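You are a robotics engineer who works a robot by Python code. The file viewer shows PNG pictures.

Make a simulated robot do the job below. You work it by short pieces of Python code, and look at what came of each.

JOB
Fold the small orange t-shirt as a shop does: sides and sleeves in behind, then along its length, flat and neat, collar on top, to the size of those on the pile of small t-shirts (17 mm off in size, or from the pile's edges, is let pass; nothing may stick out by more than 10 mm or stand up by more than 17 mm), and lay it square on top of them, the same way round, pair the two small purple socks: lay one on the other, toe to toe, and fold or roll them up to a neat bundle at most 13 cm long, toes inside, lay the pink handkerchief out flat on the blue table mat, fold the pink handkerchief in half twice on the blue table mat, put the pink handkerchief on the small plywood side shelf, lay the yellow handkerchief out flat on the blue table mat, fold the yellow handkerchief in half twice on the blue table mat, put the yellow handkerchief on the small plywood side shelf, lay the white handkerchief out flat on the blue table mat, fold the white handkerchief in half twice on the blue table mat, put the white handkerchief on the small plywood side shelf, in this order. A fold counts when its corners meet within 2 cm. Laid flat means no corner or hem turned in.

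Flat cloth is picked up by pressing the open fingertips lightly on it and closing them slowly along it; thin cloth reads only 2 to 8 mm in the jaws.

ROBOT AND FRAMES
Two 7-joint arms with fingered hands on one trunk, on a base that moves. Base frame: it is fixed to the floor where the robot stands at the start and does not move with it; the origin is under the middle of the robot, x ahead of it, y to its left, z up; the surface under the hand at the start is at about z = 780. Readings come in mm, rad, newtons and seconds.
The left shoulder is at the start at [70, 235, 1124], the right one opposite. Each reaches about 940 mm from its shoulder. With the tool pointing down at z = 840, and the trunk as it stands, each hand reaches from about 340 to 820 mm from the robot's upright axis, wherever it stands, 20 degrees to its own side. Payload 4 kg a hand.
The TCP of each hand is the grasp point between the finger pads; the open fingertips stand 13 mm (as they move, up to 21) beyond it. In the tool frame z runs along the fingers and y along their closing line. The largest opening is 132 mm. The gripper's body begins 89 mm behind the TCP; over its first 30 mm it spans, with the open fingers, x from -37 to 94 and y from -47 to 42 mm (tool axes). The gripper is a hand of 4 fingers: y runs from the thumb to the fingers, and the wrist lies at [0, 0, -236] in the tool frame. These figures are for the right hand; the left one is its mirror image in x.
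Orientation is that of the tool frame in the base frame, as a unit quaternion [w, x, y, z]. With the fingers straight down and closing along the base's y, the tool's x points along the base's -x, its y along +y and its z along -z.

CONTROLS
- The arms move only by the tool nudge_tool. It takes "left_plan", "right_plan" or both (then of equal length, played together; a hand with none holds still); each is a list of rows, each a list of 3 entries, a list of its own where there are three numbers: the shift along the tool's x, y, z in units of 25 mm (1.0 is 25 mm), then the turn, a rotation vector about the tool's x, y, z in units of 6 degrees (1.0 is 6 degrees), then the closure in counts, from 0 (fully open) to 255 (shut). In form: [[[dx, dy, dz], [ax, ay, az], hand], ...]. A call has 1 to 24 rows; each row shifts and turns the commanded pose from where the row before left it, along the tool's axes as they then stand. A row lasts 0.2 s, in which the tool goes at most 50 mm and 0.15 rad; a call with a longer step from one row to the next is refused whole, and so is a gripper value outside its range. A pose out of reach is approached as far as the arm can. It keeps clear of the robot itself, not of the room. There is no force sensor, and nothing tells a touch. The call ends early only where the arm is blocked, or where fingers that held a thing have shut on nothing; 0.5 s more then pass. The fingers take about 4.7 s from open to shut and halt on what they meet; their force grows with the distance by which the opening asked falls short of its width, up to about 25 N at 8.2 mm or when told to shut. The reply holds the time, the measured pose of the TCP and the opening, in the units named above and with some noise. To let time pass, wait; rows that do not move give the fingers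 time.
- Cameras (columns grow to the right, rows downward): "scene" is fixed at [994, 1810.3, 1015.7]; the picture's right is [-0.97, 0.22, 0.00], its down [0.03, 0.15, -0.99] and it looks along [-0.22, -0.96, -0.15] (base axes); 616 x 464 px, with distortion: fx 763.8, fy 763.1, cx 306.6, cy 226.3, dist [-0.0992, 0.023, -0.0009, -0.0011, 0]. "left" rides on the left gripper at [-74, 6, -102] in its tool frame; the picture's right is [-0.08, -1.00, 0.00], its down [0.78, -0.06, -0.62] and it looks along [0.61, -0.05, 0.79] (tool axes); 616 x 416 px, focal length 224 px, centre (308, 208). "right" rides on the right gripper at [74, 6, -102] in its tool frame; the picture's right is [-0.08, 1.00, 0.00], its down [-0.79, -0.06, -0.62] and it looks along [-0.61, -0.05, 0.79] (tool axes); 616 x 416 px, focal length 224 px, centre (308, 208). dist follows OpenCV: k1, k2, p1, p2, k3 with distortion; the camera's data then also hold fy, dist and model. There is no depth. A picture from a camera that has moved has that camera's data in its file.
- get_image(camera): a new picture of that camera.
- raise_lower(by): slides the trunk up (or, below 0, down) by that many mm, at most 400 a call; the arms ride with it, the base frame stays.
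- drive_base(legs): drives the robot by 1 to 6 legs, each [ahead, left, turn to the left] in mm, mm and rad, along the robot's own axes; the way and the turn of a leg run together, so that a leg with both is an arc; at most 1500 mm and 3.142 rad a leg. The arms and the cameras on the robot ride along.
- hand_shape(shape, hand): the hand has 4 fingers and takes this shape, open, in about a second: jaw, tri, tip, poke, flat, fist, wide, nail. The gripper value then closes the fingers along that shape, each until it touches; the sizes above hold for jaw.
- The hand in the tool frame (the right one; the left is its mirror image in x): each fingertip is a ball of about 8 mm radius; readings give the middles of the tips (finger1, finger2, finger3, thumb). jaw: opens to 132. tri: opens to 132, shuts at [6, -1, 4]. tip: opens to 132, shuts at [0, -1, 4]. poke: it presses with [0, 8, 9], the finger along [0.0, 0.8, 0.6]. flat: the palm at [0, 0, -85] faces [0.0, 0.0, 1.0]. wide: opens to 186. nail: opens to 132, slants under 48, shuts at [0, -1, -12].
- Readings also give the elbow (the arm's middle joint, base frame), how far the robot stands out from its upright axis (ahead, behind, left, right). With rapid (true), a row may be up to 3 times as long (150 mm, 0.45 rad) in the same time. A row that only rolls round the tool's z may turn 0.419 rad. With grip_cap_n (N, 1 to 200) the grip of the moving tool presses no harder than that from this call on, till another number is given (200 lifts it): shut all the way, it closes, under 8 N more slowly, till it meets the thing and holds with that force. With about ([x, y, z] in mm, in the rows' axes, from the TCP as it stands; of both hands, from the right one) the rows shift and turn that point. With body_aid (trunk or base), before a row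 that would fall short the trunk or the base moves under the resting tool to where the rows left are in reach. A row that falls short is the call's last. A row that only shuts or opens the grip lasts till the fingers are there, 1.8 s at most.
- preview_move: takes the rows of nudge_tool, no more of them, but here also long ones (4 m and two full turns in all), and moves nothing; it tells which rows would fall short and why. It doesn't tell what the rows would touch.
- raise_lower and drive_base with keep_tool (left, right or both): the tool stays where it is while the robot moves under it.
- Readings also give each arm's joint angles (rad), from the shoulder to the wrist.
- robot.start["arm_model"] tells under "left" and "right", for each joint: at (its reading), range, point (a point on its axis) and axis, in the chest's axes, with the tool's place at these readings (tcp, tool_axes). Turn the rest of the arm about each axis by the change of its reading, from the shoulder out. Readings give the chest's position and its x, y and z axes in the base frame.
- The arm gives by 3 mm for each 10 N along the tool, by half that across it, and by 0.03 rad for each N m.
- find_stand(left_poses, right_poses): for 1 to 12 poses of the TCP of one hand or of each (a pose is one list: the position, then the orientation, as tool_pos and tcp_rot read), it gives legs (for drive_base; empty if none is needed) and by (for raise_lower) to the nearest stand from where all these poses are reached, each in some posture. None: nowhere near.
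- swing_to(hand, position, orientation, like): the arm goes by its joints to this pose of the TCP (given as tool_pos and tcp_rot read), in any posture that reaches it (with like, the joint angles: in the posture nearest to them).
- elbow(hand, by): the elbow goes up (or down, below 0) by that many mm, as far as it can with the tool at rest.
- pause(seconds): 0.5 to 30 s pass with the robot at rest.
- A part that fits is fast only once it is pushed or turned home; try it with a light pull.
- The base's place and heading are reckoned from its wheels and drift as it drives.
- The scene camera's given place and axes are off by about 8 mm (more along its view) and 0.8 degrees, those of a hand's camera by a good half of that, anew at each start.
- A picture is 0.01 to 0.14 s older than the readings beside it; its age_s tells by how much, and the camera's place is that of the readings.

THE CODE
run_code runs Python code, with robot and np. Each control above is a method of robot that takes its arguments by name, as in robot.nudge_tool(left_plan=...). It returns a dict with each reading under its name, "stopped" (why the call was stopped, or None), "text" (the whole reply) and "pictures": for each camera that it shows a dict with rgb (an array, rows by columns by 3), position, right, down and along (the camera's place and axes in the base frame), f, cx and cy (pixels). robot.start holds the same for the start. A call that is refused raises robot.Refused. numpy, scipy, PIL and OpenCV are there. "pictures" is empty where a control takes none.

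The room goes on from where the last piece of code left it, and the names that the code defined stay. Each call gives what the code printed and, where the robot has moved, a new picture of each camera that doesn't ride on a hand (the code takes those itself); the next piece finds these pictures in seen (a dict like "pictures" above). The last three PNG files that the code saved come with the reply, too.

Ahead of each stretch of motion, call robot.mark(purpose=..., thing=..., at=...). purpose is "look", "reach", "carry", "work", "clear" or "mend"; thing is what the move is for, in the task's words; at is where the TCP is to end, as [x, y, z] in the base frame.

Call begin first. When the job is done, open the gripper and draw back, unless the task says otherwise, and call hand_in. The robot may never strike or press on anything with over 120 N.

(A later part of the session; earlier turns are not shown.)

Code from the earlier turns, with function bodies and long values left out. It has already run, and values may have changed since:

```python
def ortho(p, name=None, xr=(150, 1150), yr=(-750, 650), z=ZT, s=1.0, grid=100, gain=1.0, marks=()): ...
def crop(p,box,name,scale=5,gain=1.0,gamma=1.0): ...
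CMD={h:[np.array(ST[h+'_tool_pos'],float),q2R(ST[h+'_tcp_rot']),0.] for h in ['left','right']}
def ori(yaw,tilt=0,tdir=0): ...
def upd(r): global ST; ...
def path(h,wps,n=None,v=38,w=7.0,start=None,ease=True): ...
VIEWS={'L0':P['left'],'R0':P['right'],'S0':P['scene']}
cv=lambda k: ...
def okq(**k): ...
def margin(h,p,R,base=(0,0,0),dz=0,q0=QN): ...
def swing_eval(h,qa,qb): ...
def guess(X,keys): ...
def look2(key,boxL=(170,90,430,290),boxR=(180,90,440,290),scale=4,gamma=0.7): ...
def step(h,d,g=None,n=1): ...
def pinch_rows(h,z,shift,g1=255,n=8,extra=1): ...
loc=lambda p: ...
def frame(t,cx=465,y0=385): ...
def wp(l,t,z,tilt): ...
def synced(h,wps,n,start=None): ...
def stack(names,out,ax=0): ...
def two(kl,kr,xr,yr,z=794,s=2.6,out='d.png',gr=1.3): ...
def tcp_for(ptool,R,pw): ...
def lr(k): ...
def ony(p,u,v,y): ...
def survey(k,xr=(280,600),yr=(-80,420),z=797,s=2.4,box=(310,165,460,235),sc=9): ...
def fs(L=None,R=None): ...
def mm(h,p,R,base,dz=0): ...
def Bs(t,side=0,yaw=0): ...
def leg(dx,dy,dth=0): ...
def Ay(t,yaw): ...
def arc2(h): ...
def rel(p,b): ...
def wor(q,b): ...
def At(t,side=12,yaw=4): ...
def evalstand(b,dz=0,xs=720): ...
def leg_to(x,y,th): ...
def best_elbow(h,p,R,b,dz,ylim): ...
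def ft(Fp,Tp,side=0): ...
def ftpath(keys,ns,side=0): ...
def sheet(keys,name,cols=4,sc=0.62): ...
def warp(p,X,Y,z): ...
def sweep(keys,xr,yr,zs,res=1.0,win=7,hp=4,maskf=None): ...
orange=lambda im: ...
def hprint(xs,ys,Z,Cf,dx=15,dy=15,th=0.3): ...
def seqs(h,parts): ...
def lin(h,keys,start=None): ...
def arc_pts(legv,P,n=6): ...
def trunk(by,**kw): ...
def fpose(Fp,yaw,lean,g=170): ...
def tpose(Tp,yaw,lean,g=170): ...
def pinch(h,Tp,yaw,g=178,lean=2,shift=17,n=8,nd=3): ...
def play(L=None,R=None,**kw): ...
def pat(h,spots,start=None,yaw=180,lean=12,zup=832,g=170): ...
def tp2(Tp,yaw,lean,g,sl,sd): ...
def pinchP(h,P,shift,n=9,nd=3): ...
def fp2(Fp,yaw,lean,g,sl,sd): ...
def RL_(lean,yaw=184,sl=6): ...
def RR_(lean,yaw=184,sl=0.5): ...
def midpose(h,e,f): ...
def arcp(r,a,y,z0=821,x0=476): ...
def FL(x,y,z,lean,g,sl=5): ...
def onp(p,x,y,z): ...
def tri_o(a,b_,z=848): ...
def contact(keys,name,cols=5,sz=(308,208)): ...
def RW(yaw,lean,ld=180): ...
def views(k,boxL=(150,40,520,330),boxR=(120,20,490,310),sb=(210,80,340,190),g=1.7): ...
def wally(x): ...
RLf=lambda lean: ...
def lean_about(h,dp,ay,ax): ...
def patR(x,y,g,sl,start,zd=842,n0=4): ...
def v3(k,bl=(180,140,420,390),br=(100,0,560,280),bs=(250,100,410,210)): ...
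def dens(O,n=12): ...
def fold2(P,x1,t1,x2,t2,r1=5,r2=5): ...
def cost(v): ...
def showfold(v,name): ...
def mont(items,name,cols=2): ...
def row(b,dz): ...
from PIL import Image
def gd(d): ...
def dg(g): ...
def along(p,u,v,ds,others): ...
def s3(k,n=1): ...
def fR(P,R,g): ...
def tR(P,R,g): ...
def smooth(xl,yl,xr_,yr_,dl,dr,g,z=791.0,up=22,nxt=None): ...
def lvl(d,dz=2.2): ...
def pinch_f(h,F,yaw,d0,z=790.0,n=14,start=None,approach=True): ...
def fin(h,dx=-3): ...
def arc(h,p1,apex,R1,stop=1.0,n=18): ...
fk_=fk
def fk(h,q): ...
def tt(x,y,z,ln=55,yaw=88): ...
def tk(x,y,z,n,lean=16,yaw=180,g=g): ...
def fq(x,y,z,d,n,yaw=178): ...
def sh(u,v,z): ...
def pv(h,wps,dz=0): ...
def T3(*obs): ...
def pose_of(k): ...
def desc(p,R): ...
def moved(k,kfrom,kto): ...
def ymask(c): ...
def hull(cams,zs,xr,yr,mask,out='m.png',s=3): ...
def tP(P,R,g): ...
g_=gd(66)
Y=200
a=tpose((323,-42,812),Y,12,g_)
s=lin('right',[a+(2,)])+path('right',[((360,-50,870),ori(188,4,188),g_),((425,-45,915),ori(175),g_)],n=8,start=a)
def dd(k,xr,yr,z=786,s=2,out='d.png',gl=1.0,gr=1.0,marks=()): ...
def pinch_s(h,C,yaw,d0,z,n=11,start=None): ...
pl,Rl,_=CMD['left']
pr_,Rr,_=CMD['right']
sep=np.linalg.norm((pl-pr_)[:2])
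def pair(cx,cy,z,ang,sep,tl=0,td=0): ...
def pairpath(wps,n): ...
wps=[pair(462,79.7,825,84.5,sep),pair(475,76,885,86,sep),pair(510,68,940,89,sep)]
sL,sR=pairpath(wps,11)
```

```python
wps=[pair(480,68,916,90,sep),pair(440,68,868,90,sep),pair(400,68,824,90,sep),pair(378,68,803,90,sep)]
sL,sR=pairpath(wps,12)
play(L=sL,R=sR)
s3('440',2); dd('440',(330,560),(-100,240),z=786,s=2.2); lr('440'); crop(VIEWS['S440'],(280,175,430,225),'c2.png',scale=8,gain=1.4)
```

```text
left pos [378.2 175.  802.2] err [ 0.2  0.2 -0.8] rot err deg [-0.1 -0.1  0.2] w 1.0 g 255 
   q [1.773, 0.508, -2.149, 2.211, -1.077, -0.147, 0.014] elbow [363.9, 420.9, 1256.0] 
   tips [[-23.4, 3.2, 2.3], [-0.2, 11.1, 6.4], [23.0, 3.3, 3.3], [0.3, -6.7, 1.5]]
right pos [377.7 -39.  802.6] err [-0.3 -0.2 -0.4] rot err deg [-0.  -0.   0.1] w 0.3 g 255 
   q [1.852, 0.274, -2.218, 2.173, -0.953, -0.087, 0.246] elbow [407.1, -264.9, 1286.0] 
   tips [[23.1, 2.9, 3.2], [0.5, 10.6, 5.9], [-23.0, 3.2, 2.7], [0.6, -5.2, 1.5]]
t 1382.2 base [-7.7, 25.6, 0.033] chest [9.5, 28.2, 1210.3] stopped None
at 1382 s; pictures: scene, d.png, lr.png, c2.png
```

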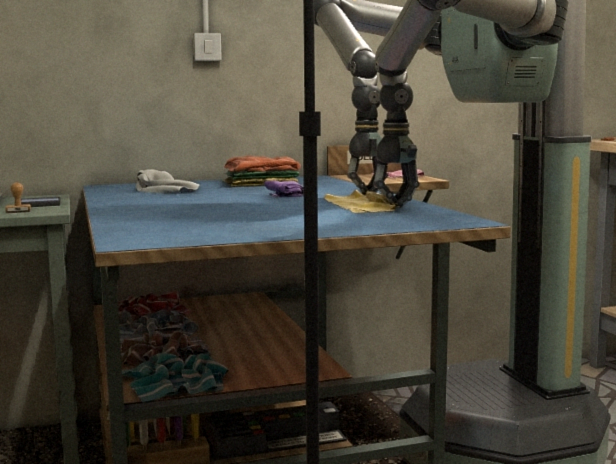

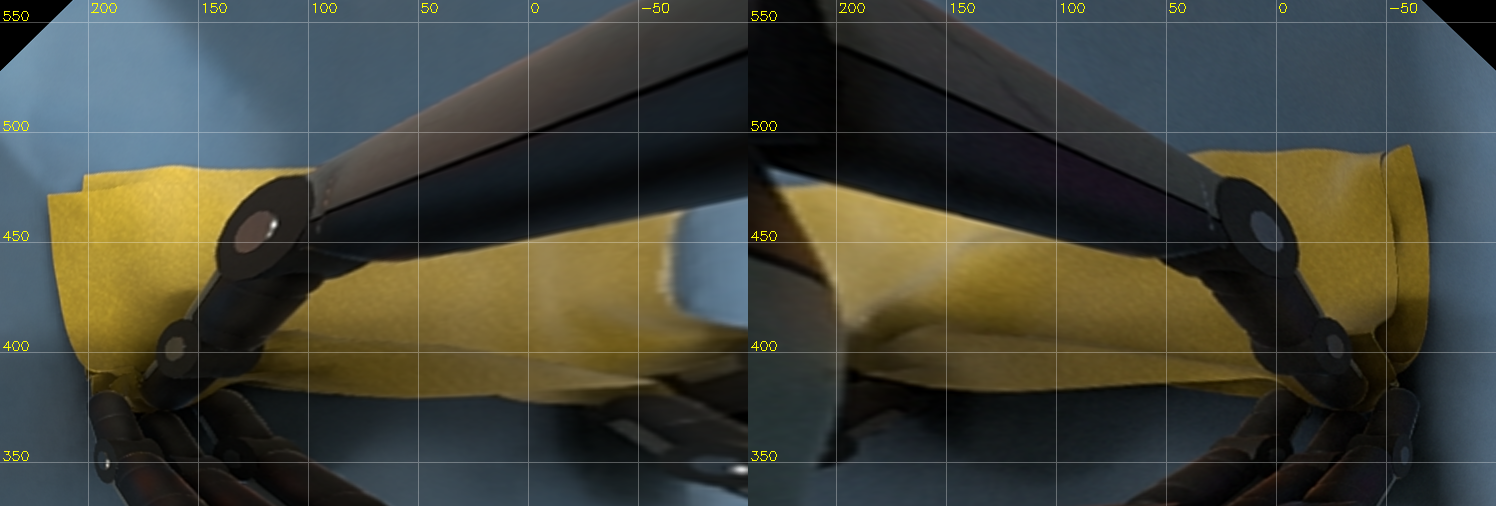

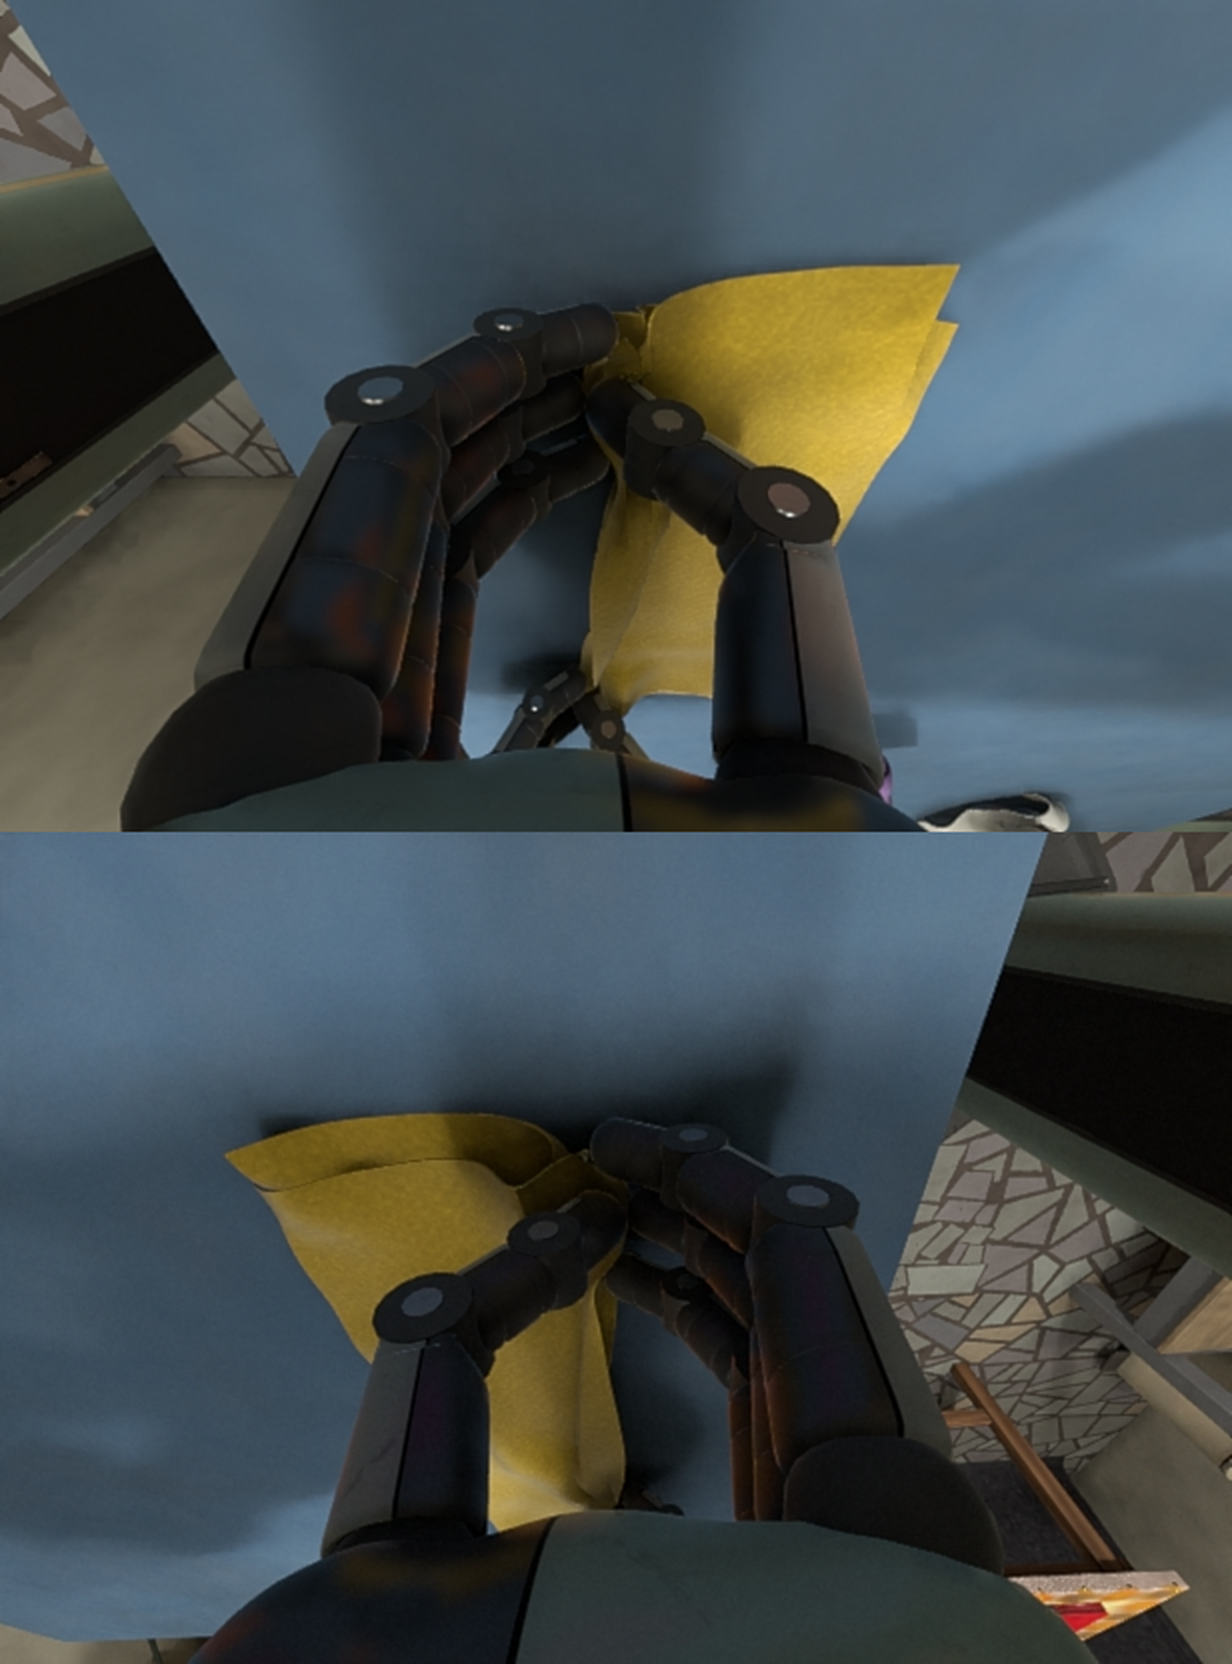

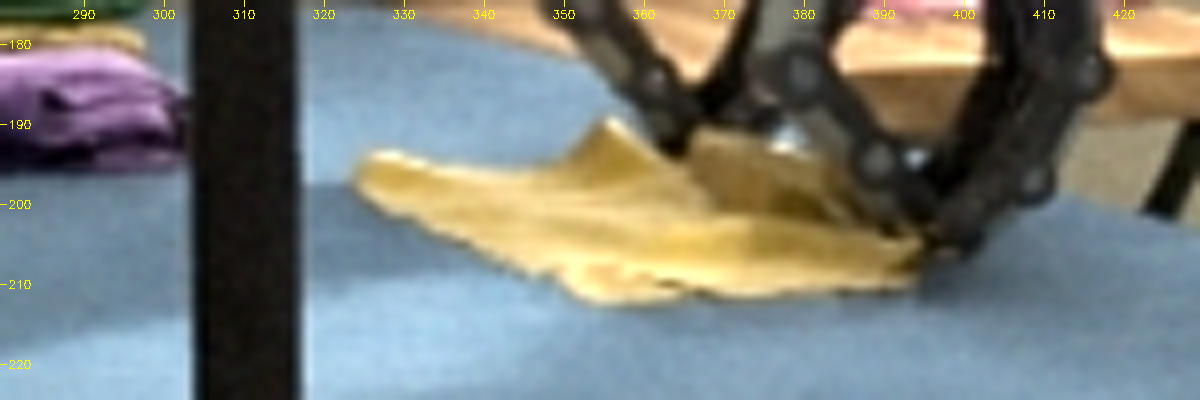

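```python
out=[]
for h,y,end in (('left',174.8,(430,190,905)),('right',-38.8,(430,-55,905))):
    keys=[tpose((373,y,803),180,-14,255)+(3,)]+[tpose((372,y,803),180,l,gd(d))+(2,) for d,l in ((26,-10),(40,-5),(54,-1),(66,2))]
    s=lin(h,keys); s+=path(h,[(s[-1][0]+[2,0,30],ori(180),gd(66)),(end,ori(180),gd(66))],n=8,start=s[-1]); out.append(s)
robot.mark(purpose='clear',thing='yellow handkerchief',at=[430,190,905])
play(L=out[0],R=out[1])
s3('441',3); dd('441',(310,540),(-100,240),z=786,s=2.2); lr('441'); crop(VIEWS['S441'],(280,175,430,225),'c2.png',scale=8,gain=1.4)
```

```text
left pos [430.4 190.1 903.6] err [ 0.4  0.1 -1.4] rot err deg [ 0.2 -0.  -0.2] w 47.2 g 162.27272727272728 
   q [1.984, 0.588, -2.037, 2.162, -1.196, 0.145, -0.084] elbow [334.0, 444.2, 1319.0] 
   tips [[-23.1, 31.9, 5.6], [0.0, 32.6, 5.0], [22.4, 32.9, 5.1], [1.2, -32.9, 3.3]]
right pos [429.9 -56.1 904.8] err [-0.1 -1.1 -0.2] rot err deg [ 0.2 -0.   0.3] w 47.2 g 162.27272727272728 
   q [2.079, 0.401, -2.129, 2.152, -1.035, 0.197, 0.134] elbow [371.9, -306.9, 1356.0] 
   tips [[23.7, 32.0, 5.2], [-0.4, 31.6, 4.9], [-22.9, 32.2, 4.6], [-0.5, -34.0, 4.3]]
t 1386.6 base [-7.8, 25.6, 0.033] chest [9.7, 27.9, 1210.6] stopped None
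at 1387 s; pictures: scene, d.png, lr.png, c2.png
```

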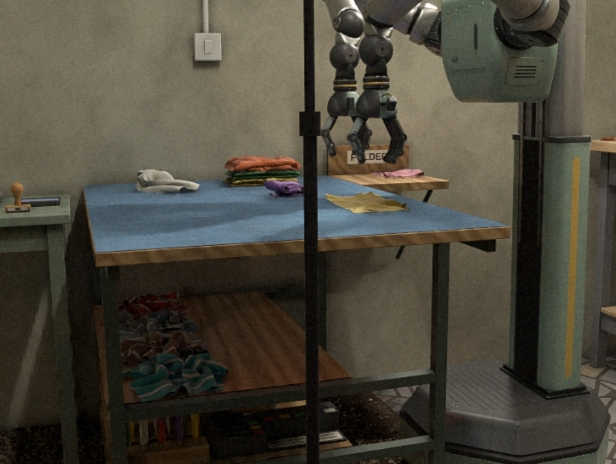

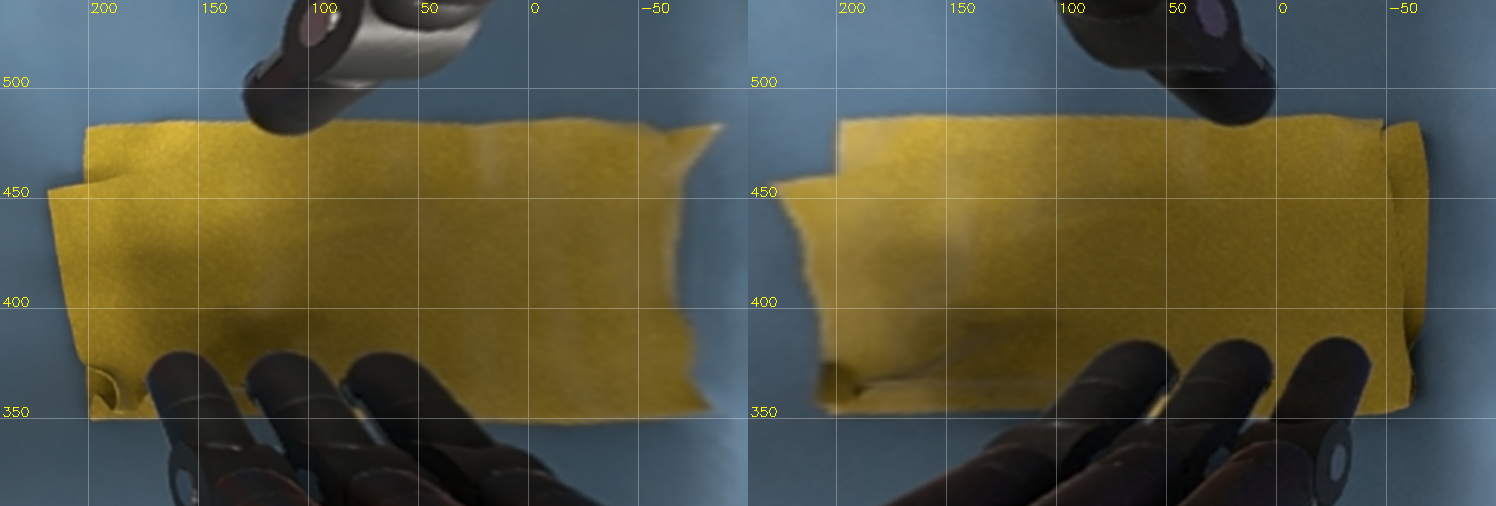

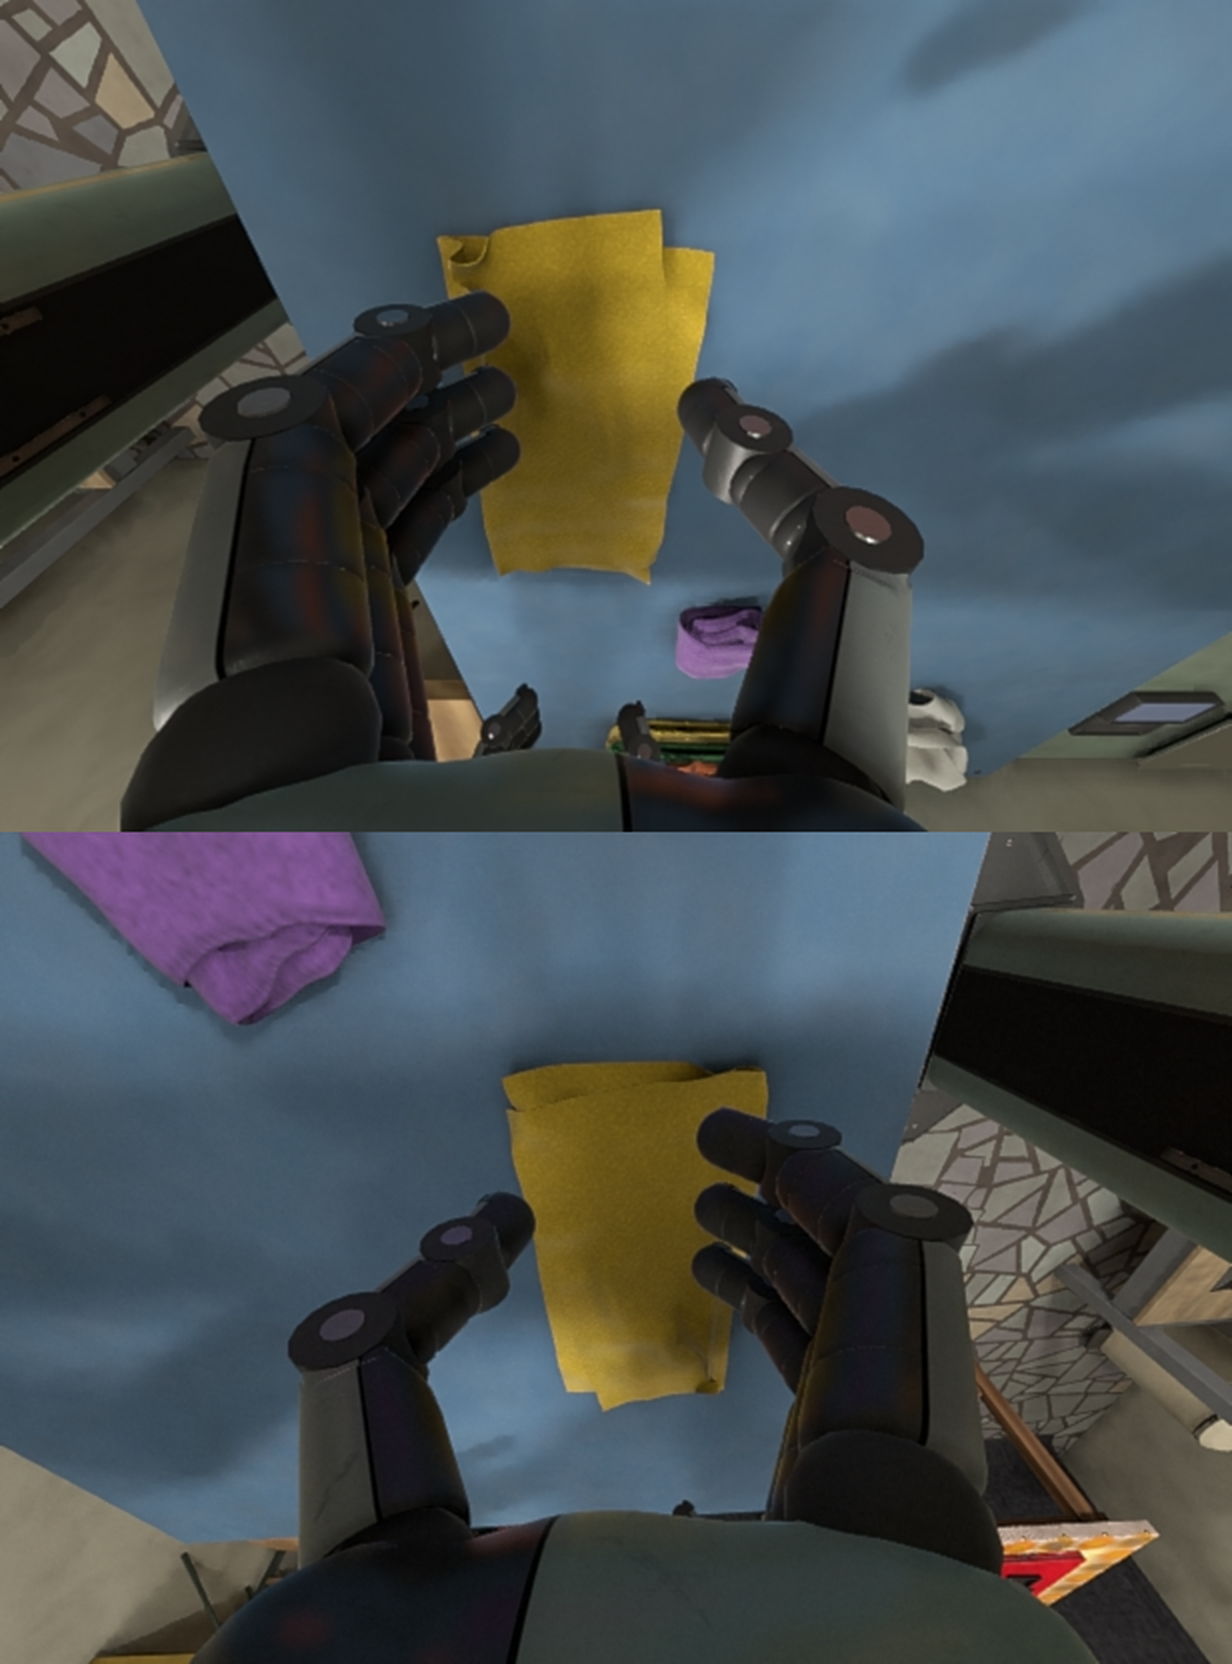

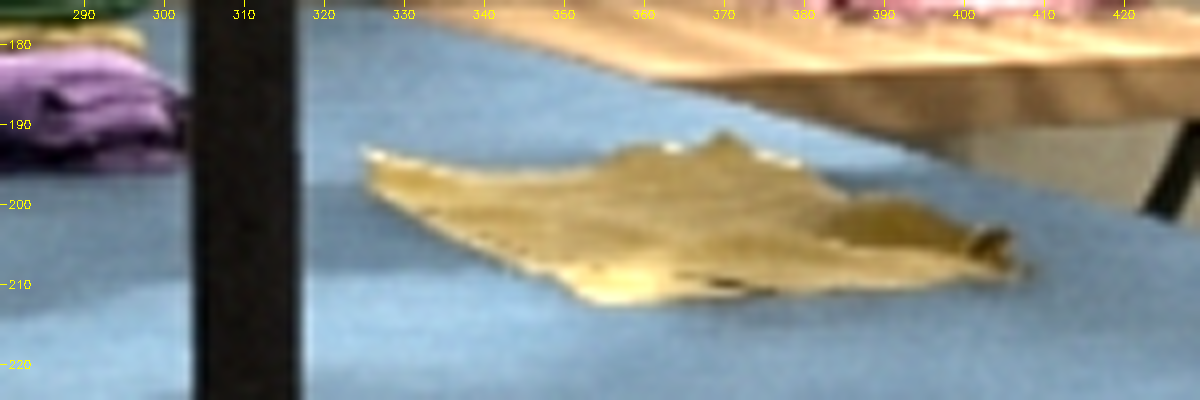

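```python
g_=gd(66)
a=fpose((436,184,822),180,9,g_)
s=path('left',[a],n=6)+lin('left',[fk_(436,184,799,2,9,180,g_),fk_(436,184,792,2,9,180,g_),fk_(436,184,792,1,9,180,g_),fk_(462,173,792,7,9,180,g_)],start=a)
robot.mark(purpose='mend',thing='yellow handkerchief',at=[float(v) for v in s[-1][0]])
play(L=s)
s3('442',3); dd('442',(310,540),(-100,240),z=786,s=2.2); lr('442'); crop(VIEWS['S442'],(280,175,430,225),'c2.png',scale=8,gain=1.4)
```

```text
left pos [492.8 172.6 802.5] err [-0.3 -0.4  0.5] rot err deg [ 0.3  0.2 -0.3] w 47.2 g 162.27272727272728 
   q [1.773, 0.464, -2.149, 1.948, -1.03, -0.168, -0.183] elbow [369.9, 408.1, 1258.0] 
   tips [[-23.0, 30.9, 4.8], [0.0, 32.6, 5.0], [22.4, 32.9, 5.1], [1.2, -32.9, 3.3]]
t 1390.7 base [-7.7, 25.6, 0.033] chest [9.4, 27.7, 1210.9] stopped None
at 1391 s; pictures: scene, d.png, lr.png, c2.png
```

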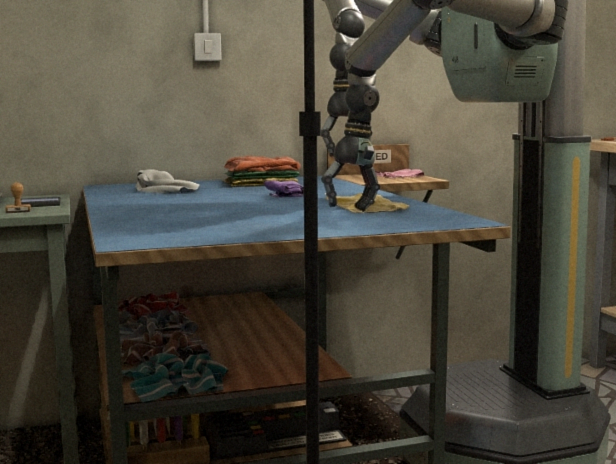

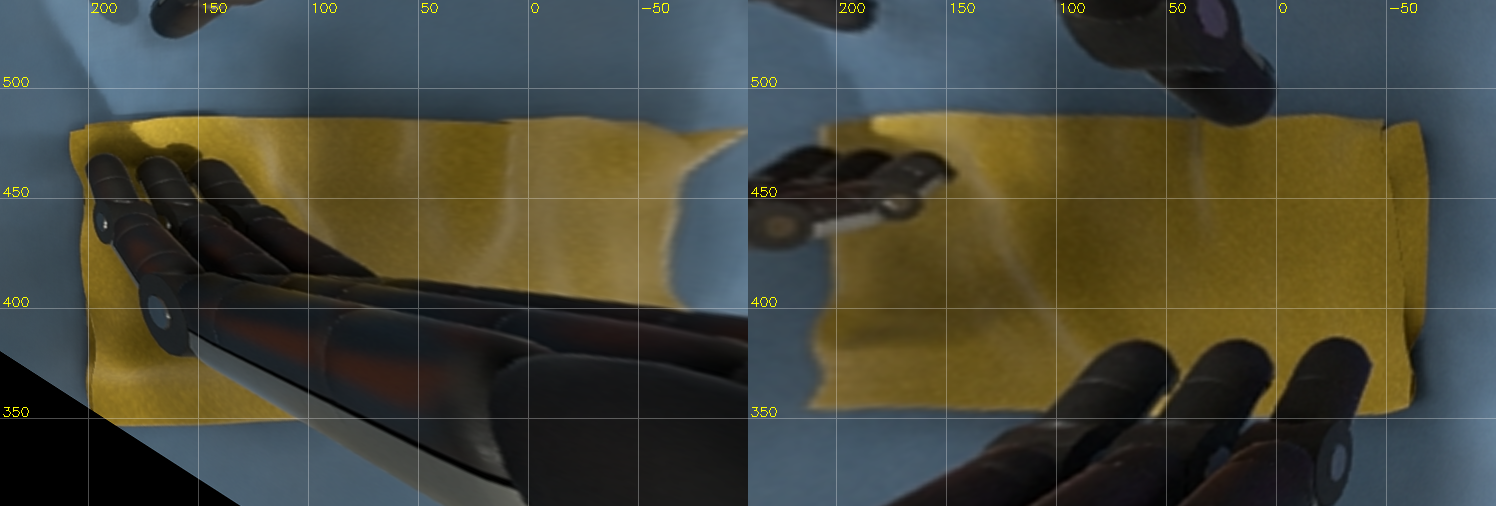

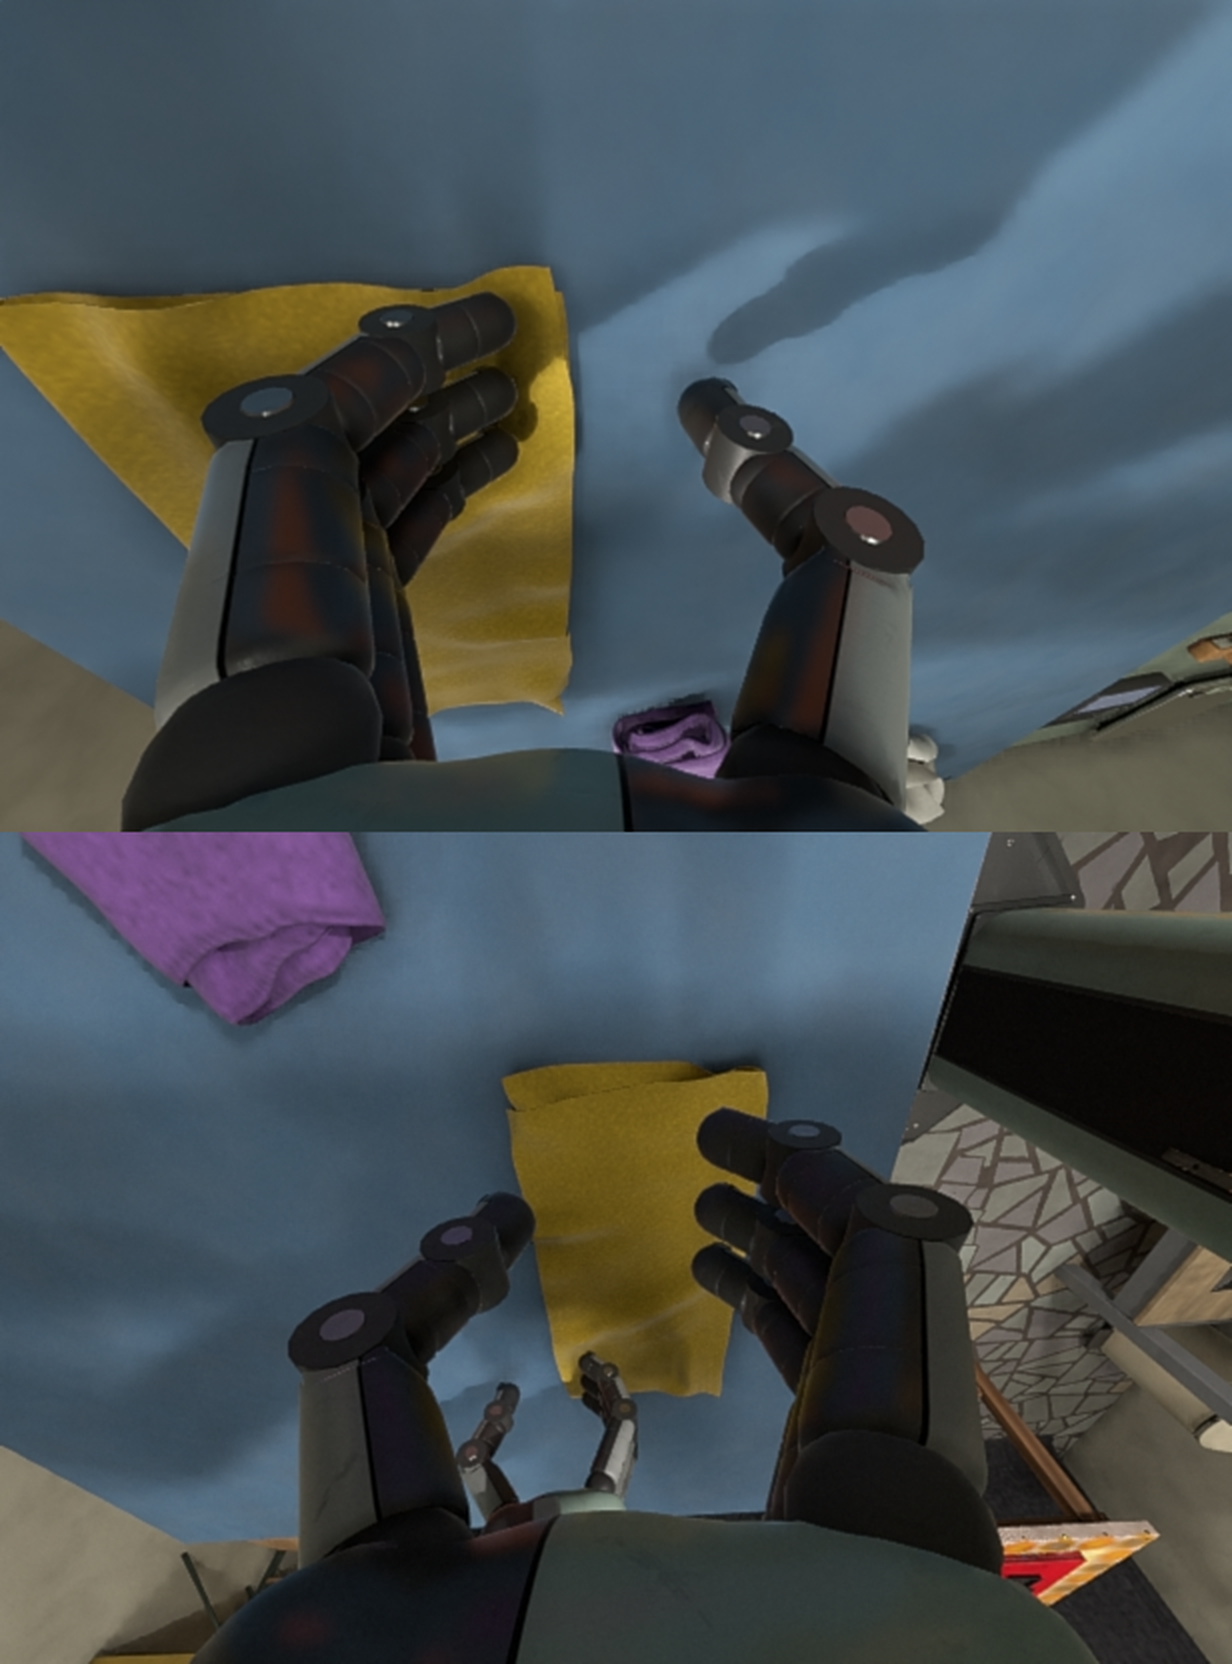

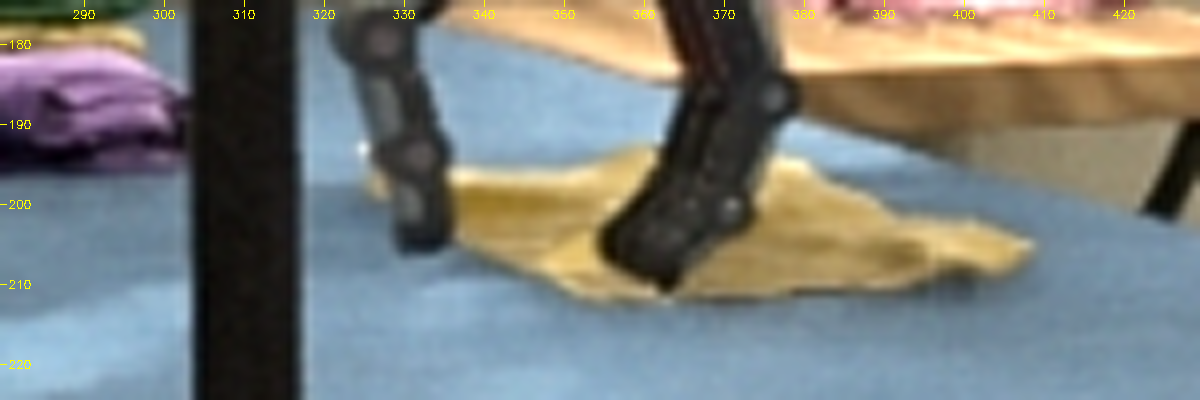

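```python
a=fpose((466,-20,822),180,9,g_)
sR=path('right',[a],n=6)+lin('right',[fk_(466,-20,799,2,9,180,g_),fk_(466,-20,792,2,9,180,g_),fk_(466,-20,792,1,9,180,g_),fk_(465,-36,792,5,9,180,g_)],start=a)
b=fpose((462,173,812),180,9,g_)
sL=lin('left',[b+(2,)])+path('left',[((440,185,905),ori(215),gd(70))],n=9,start=b)
robot.mark(purpose='mend',thing='yellow handkerchief',at=[float(v) for v in sR[-1][0]])
play(L=sL,R=sR)
s3('443',3); dd('443',(310,540),(-100,240),z=786,s=2.2); lr('443'); crop(VIEWS['S443'],(280,175,430,225),'c2.png',scale=8,gain=1.4)
```

```text
left pos [440.3 184.5 903.6] err [ 0.3 -0.5 -1.4] rot err deg [-0.1 -0.1 -0.2] w 50.8 g 154.54545454545456 
   q [1.929, 0.583, -1.974, 2.117, -1.246, 0.138, 0.501] elbow [339.9, 442.0, 1305.9] 
   tips [[-23.0, 33.6, 4.7], [-0.4, 33.6, 5.6], [22.9, 34.7, 4.4], [-0.8, -35.7, 4.4]]
right pos [496.3 -35.  803.1] err [0.2 1.  1.1] rot err deg [ 0.2 -0.   0. ] w 47.2 g 162.27272727272728 
   q [1.785, 0.312, -2.152, 1.908, -1.018, -0.138, 0.007] elbow [409.2, -275.9, 1265.1] 
   tips [[23.8, 31.6, 4.5], [-0.4, 31.6, 4.9], [-22.9, 32.2, 4.6], [-0.5, -34.0, 4.3]]
t 1394.5 base [-7.7, 25.6, 0.033] chest [9.5, 28.2, 1211.0] stopped None
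at 1395 s; pictures: scene, d.png, lr.png, c2.png
```

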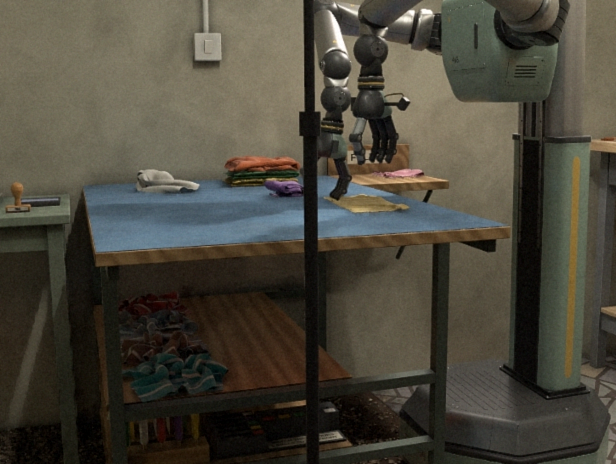

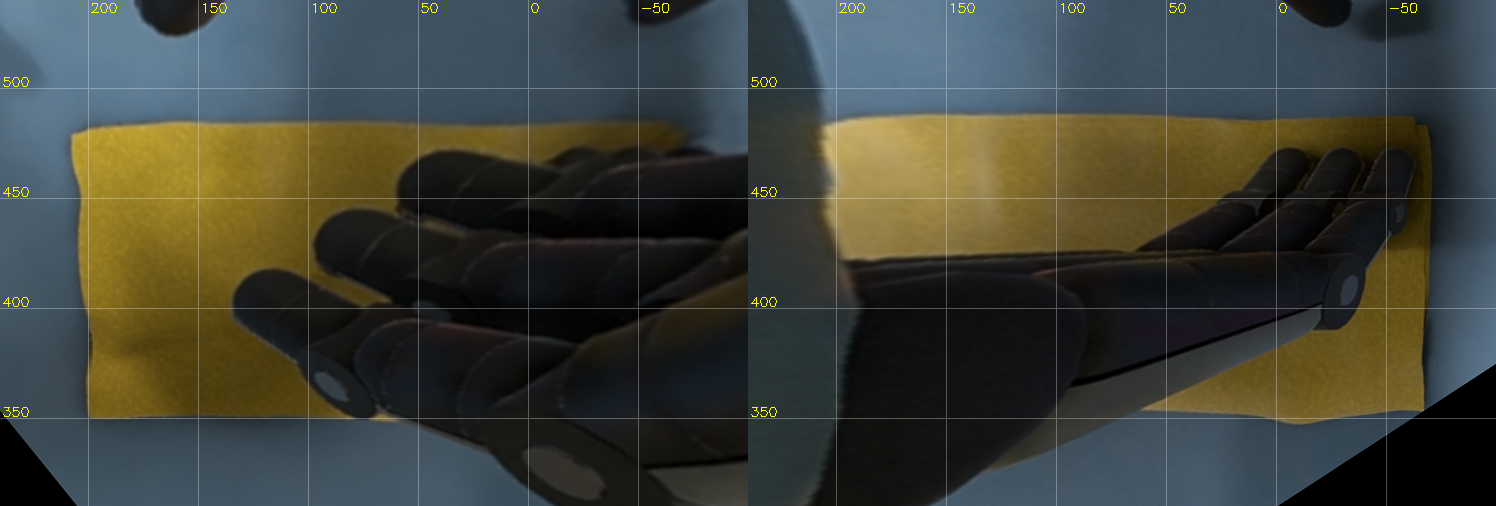

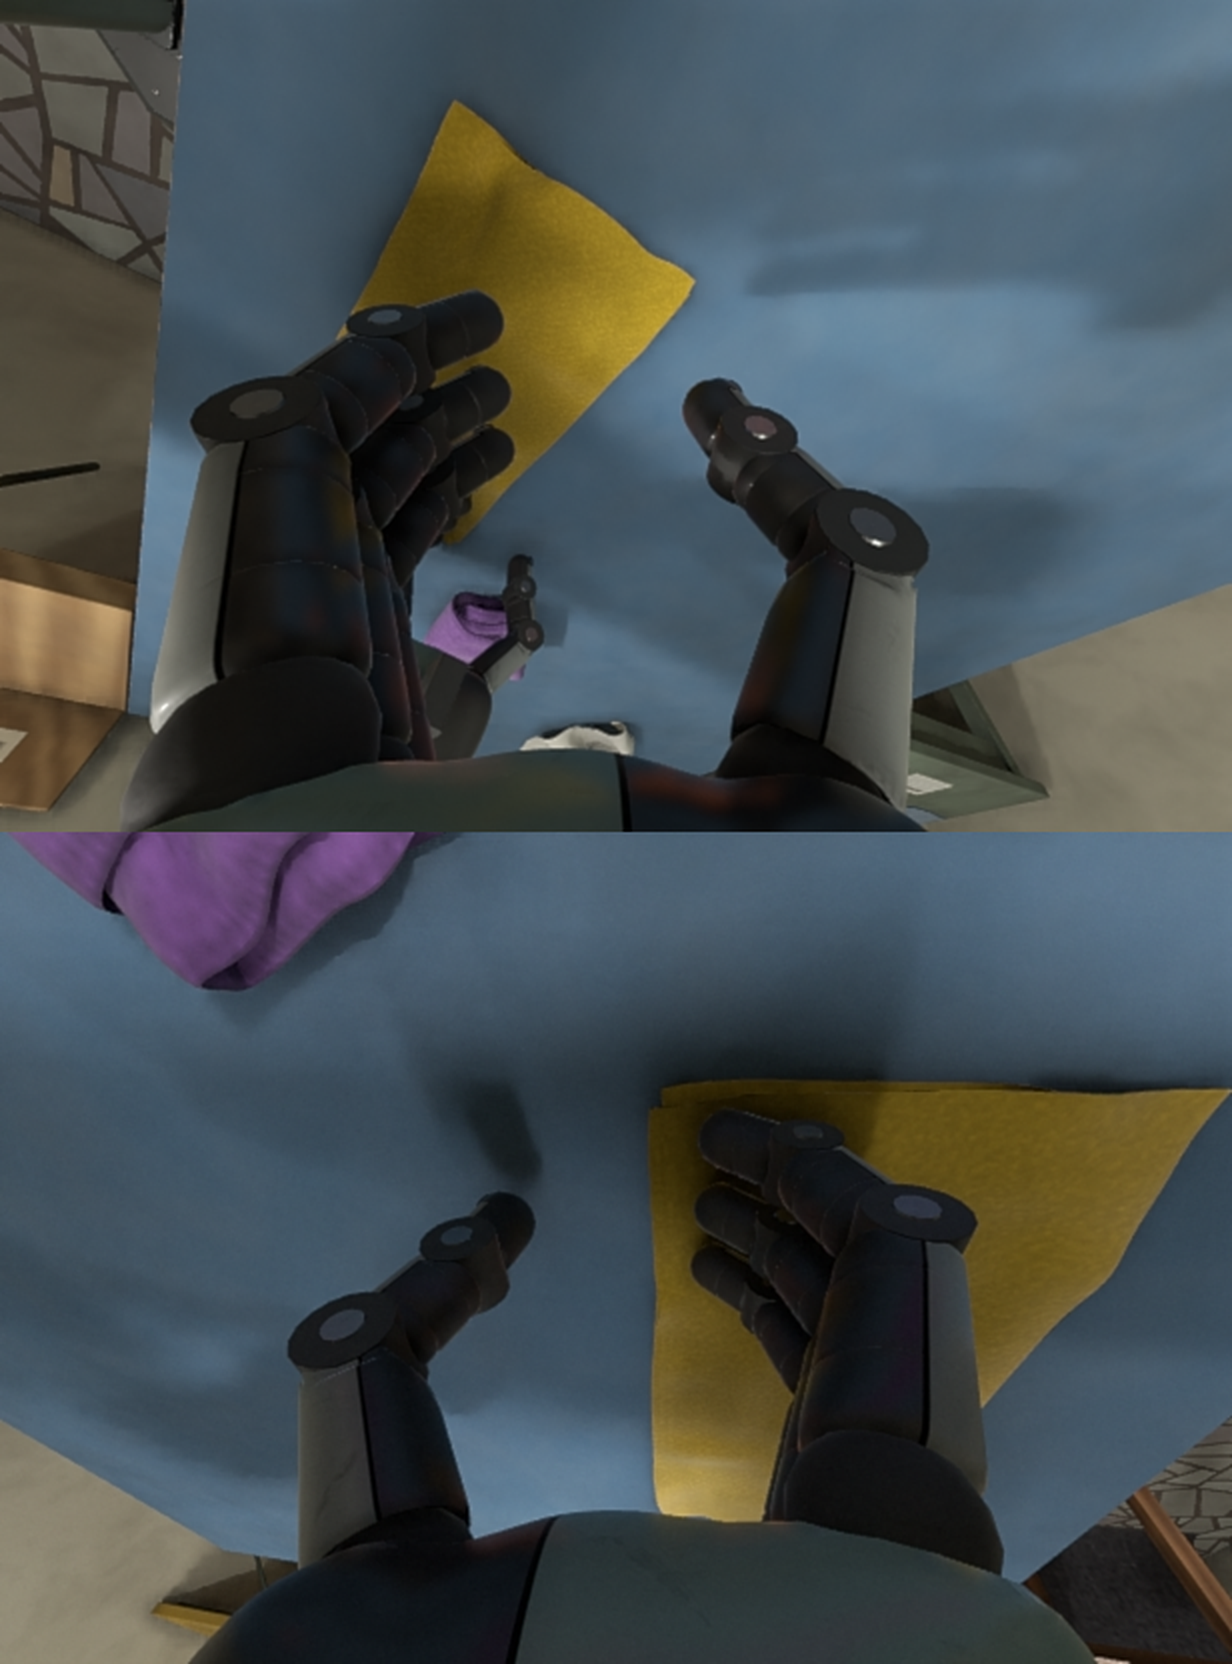

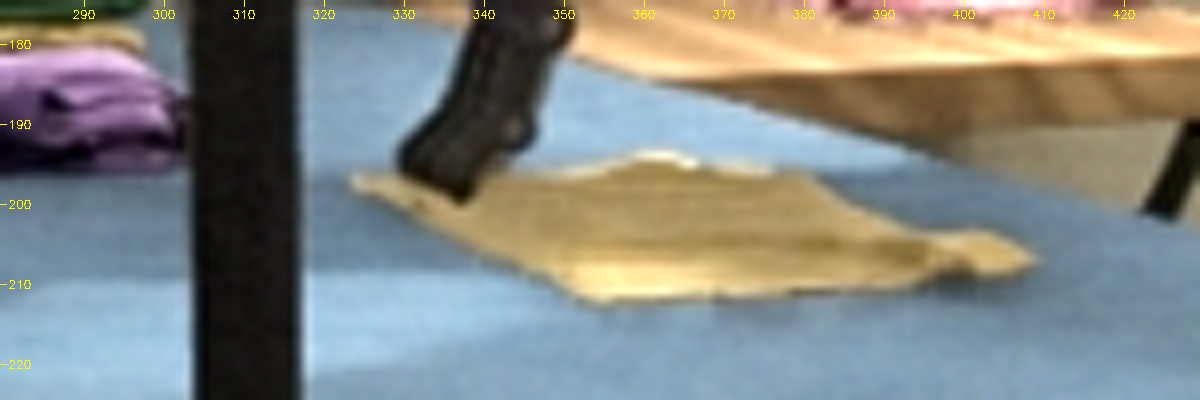

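```python
b=fpose((465,-36,814),180,9,g_)
d0=66
a=fpose((418,-20,835),90,lvl(d0),gd(d0))
sR=lin('right',[b+(2,)])+path('right',[((470,-45,850),ori(160,4,0),g_),((432,-52,858),ori(115),g_),a],n=14,start=b)
sL=path('left',[((425,370,930),ori(180,16,270),gd(90))],n=12)
robot.mark(purpose='reach',thing='yellow handkerchief',at=[418,-29,795])
play(L=sL,R=sR)
upd(robot.pause(seconds=0.6))
s3('444',3); dd('444',(310,540),(-100,240),z=786,s=2.2); lr('444')
```

```text
left pos [426.  369.4 928.4] err [ 1.  -0.6 -1.6] rot err deg [-0.2 -0.1 -0.1] w 71.0 g 115.90909090909092 
   q [2.119, 1.281, -2.129, 2.066, -1.271, 0.316, -0.817] elbow [159.1, 593.9, 1260.1] 
   tips [[-22.7, 44.6, 4.8], [1.1, 44.0, 4.7], [23.4, 42.8, 5.0], [0.1, -45.0, 4.1]]
right pos [417.8 -52.4 838.1] err [-0.2  0.  -0.8] rot err deg [-0.1 -0.2  0.2] w 47.9 g 162.27272727272728 
   q [1.728, 0.482, -1.944, 2.117, -1.211, -0.052, 1.63] elbow [394.9, -330.0, 1248.0] 
   tips [[22.8, 33.1, 5.1], [-0.4, 31.6, 4.9], [-22.9, 32.2, 4.6], [-0.5, -34.0, 4.3]]
t 1398.4 base [-7.8, 25.6, 0.033] chest [9.2, 28.7, 1210.5] stopped None
at 1399 s; pictures: scene, d.png, lr.png
```

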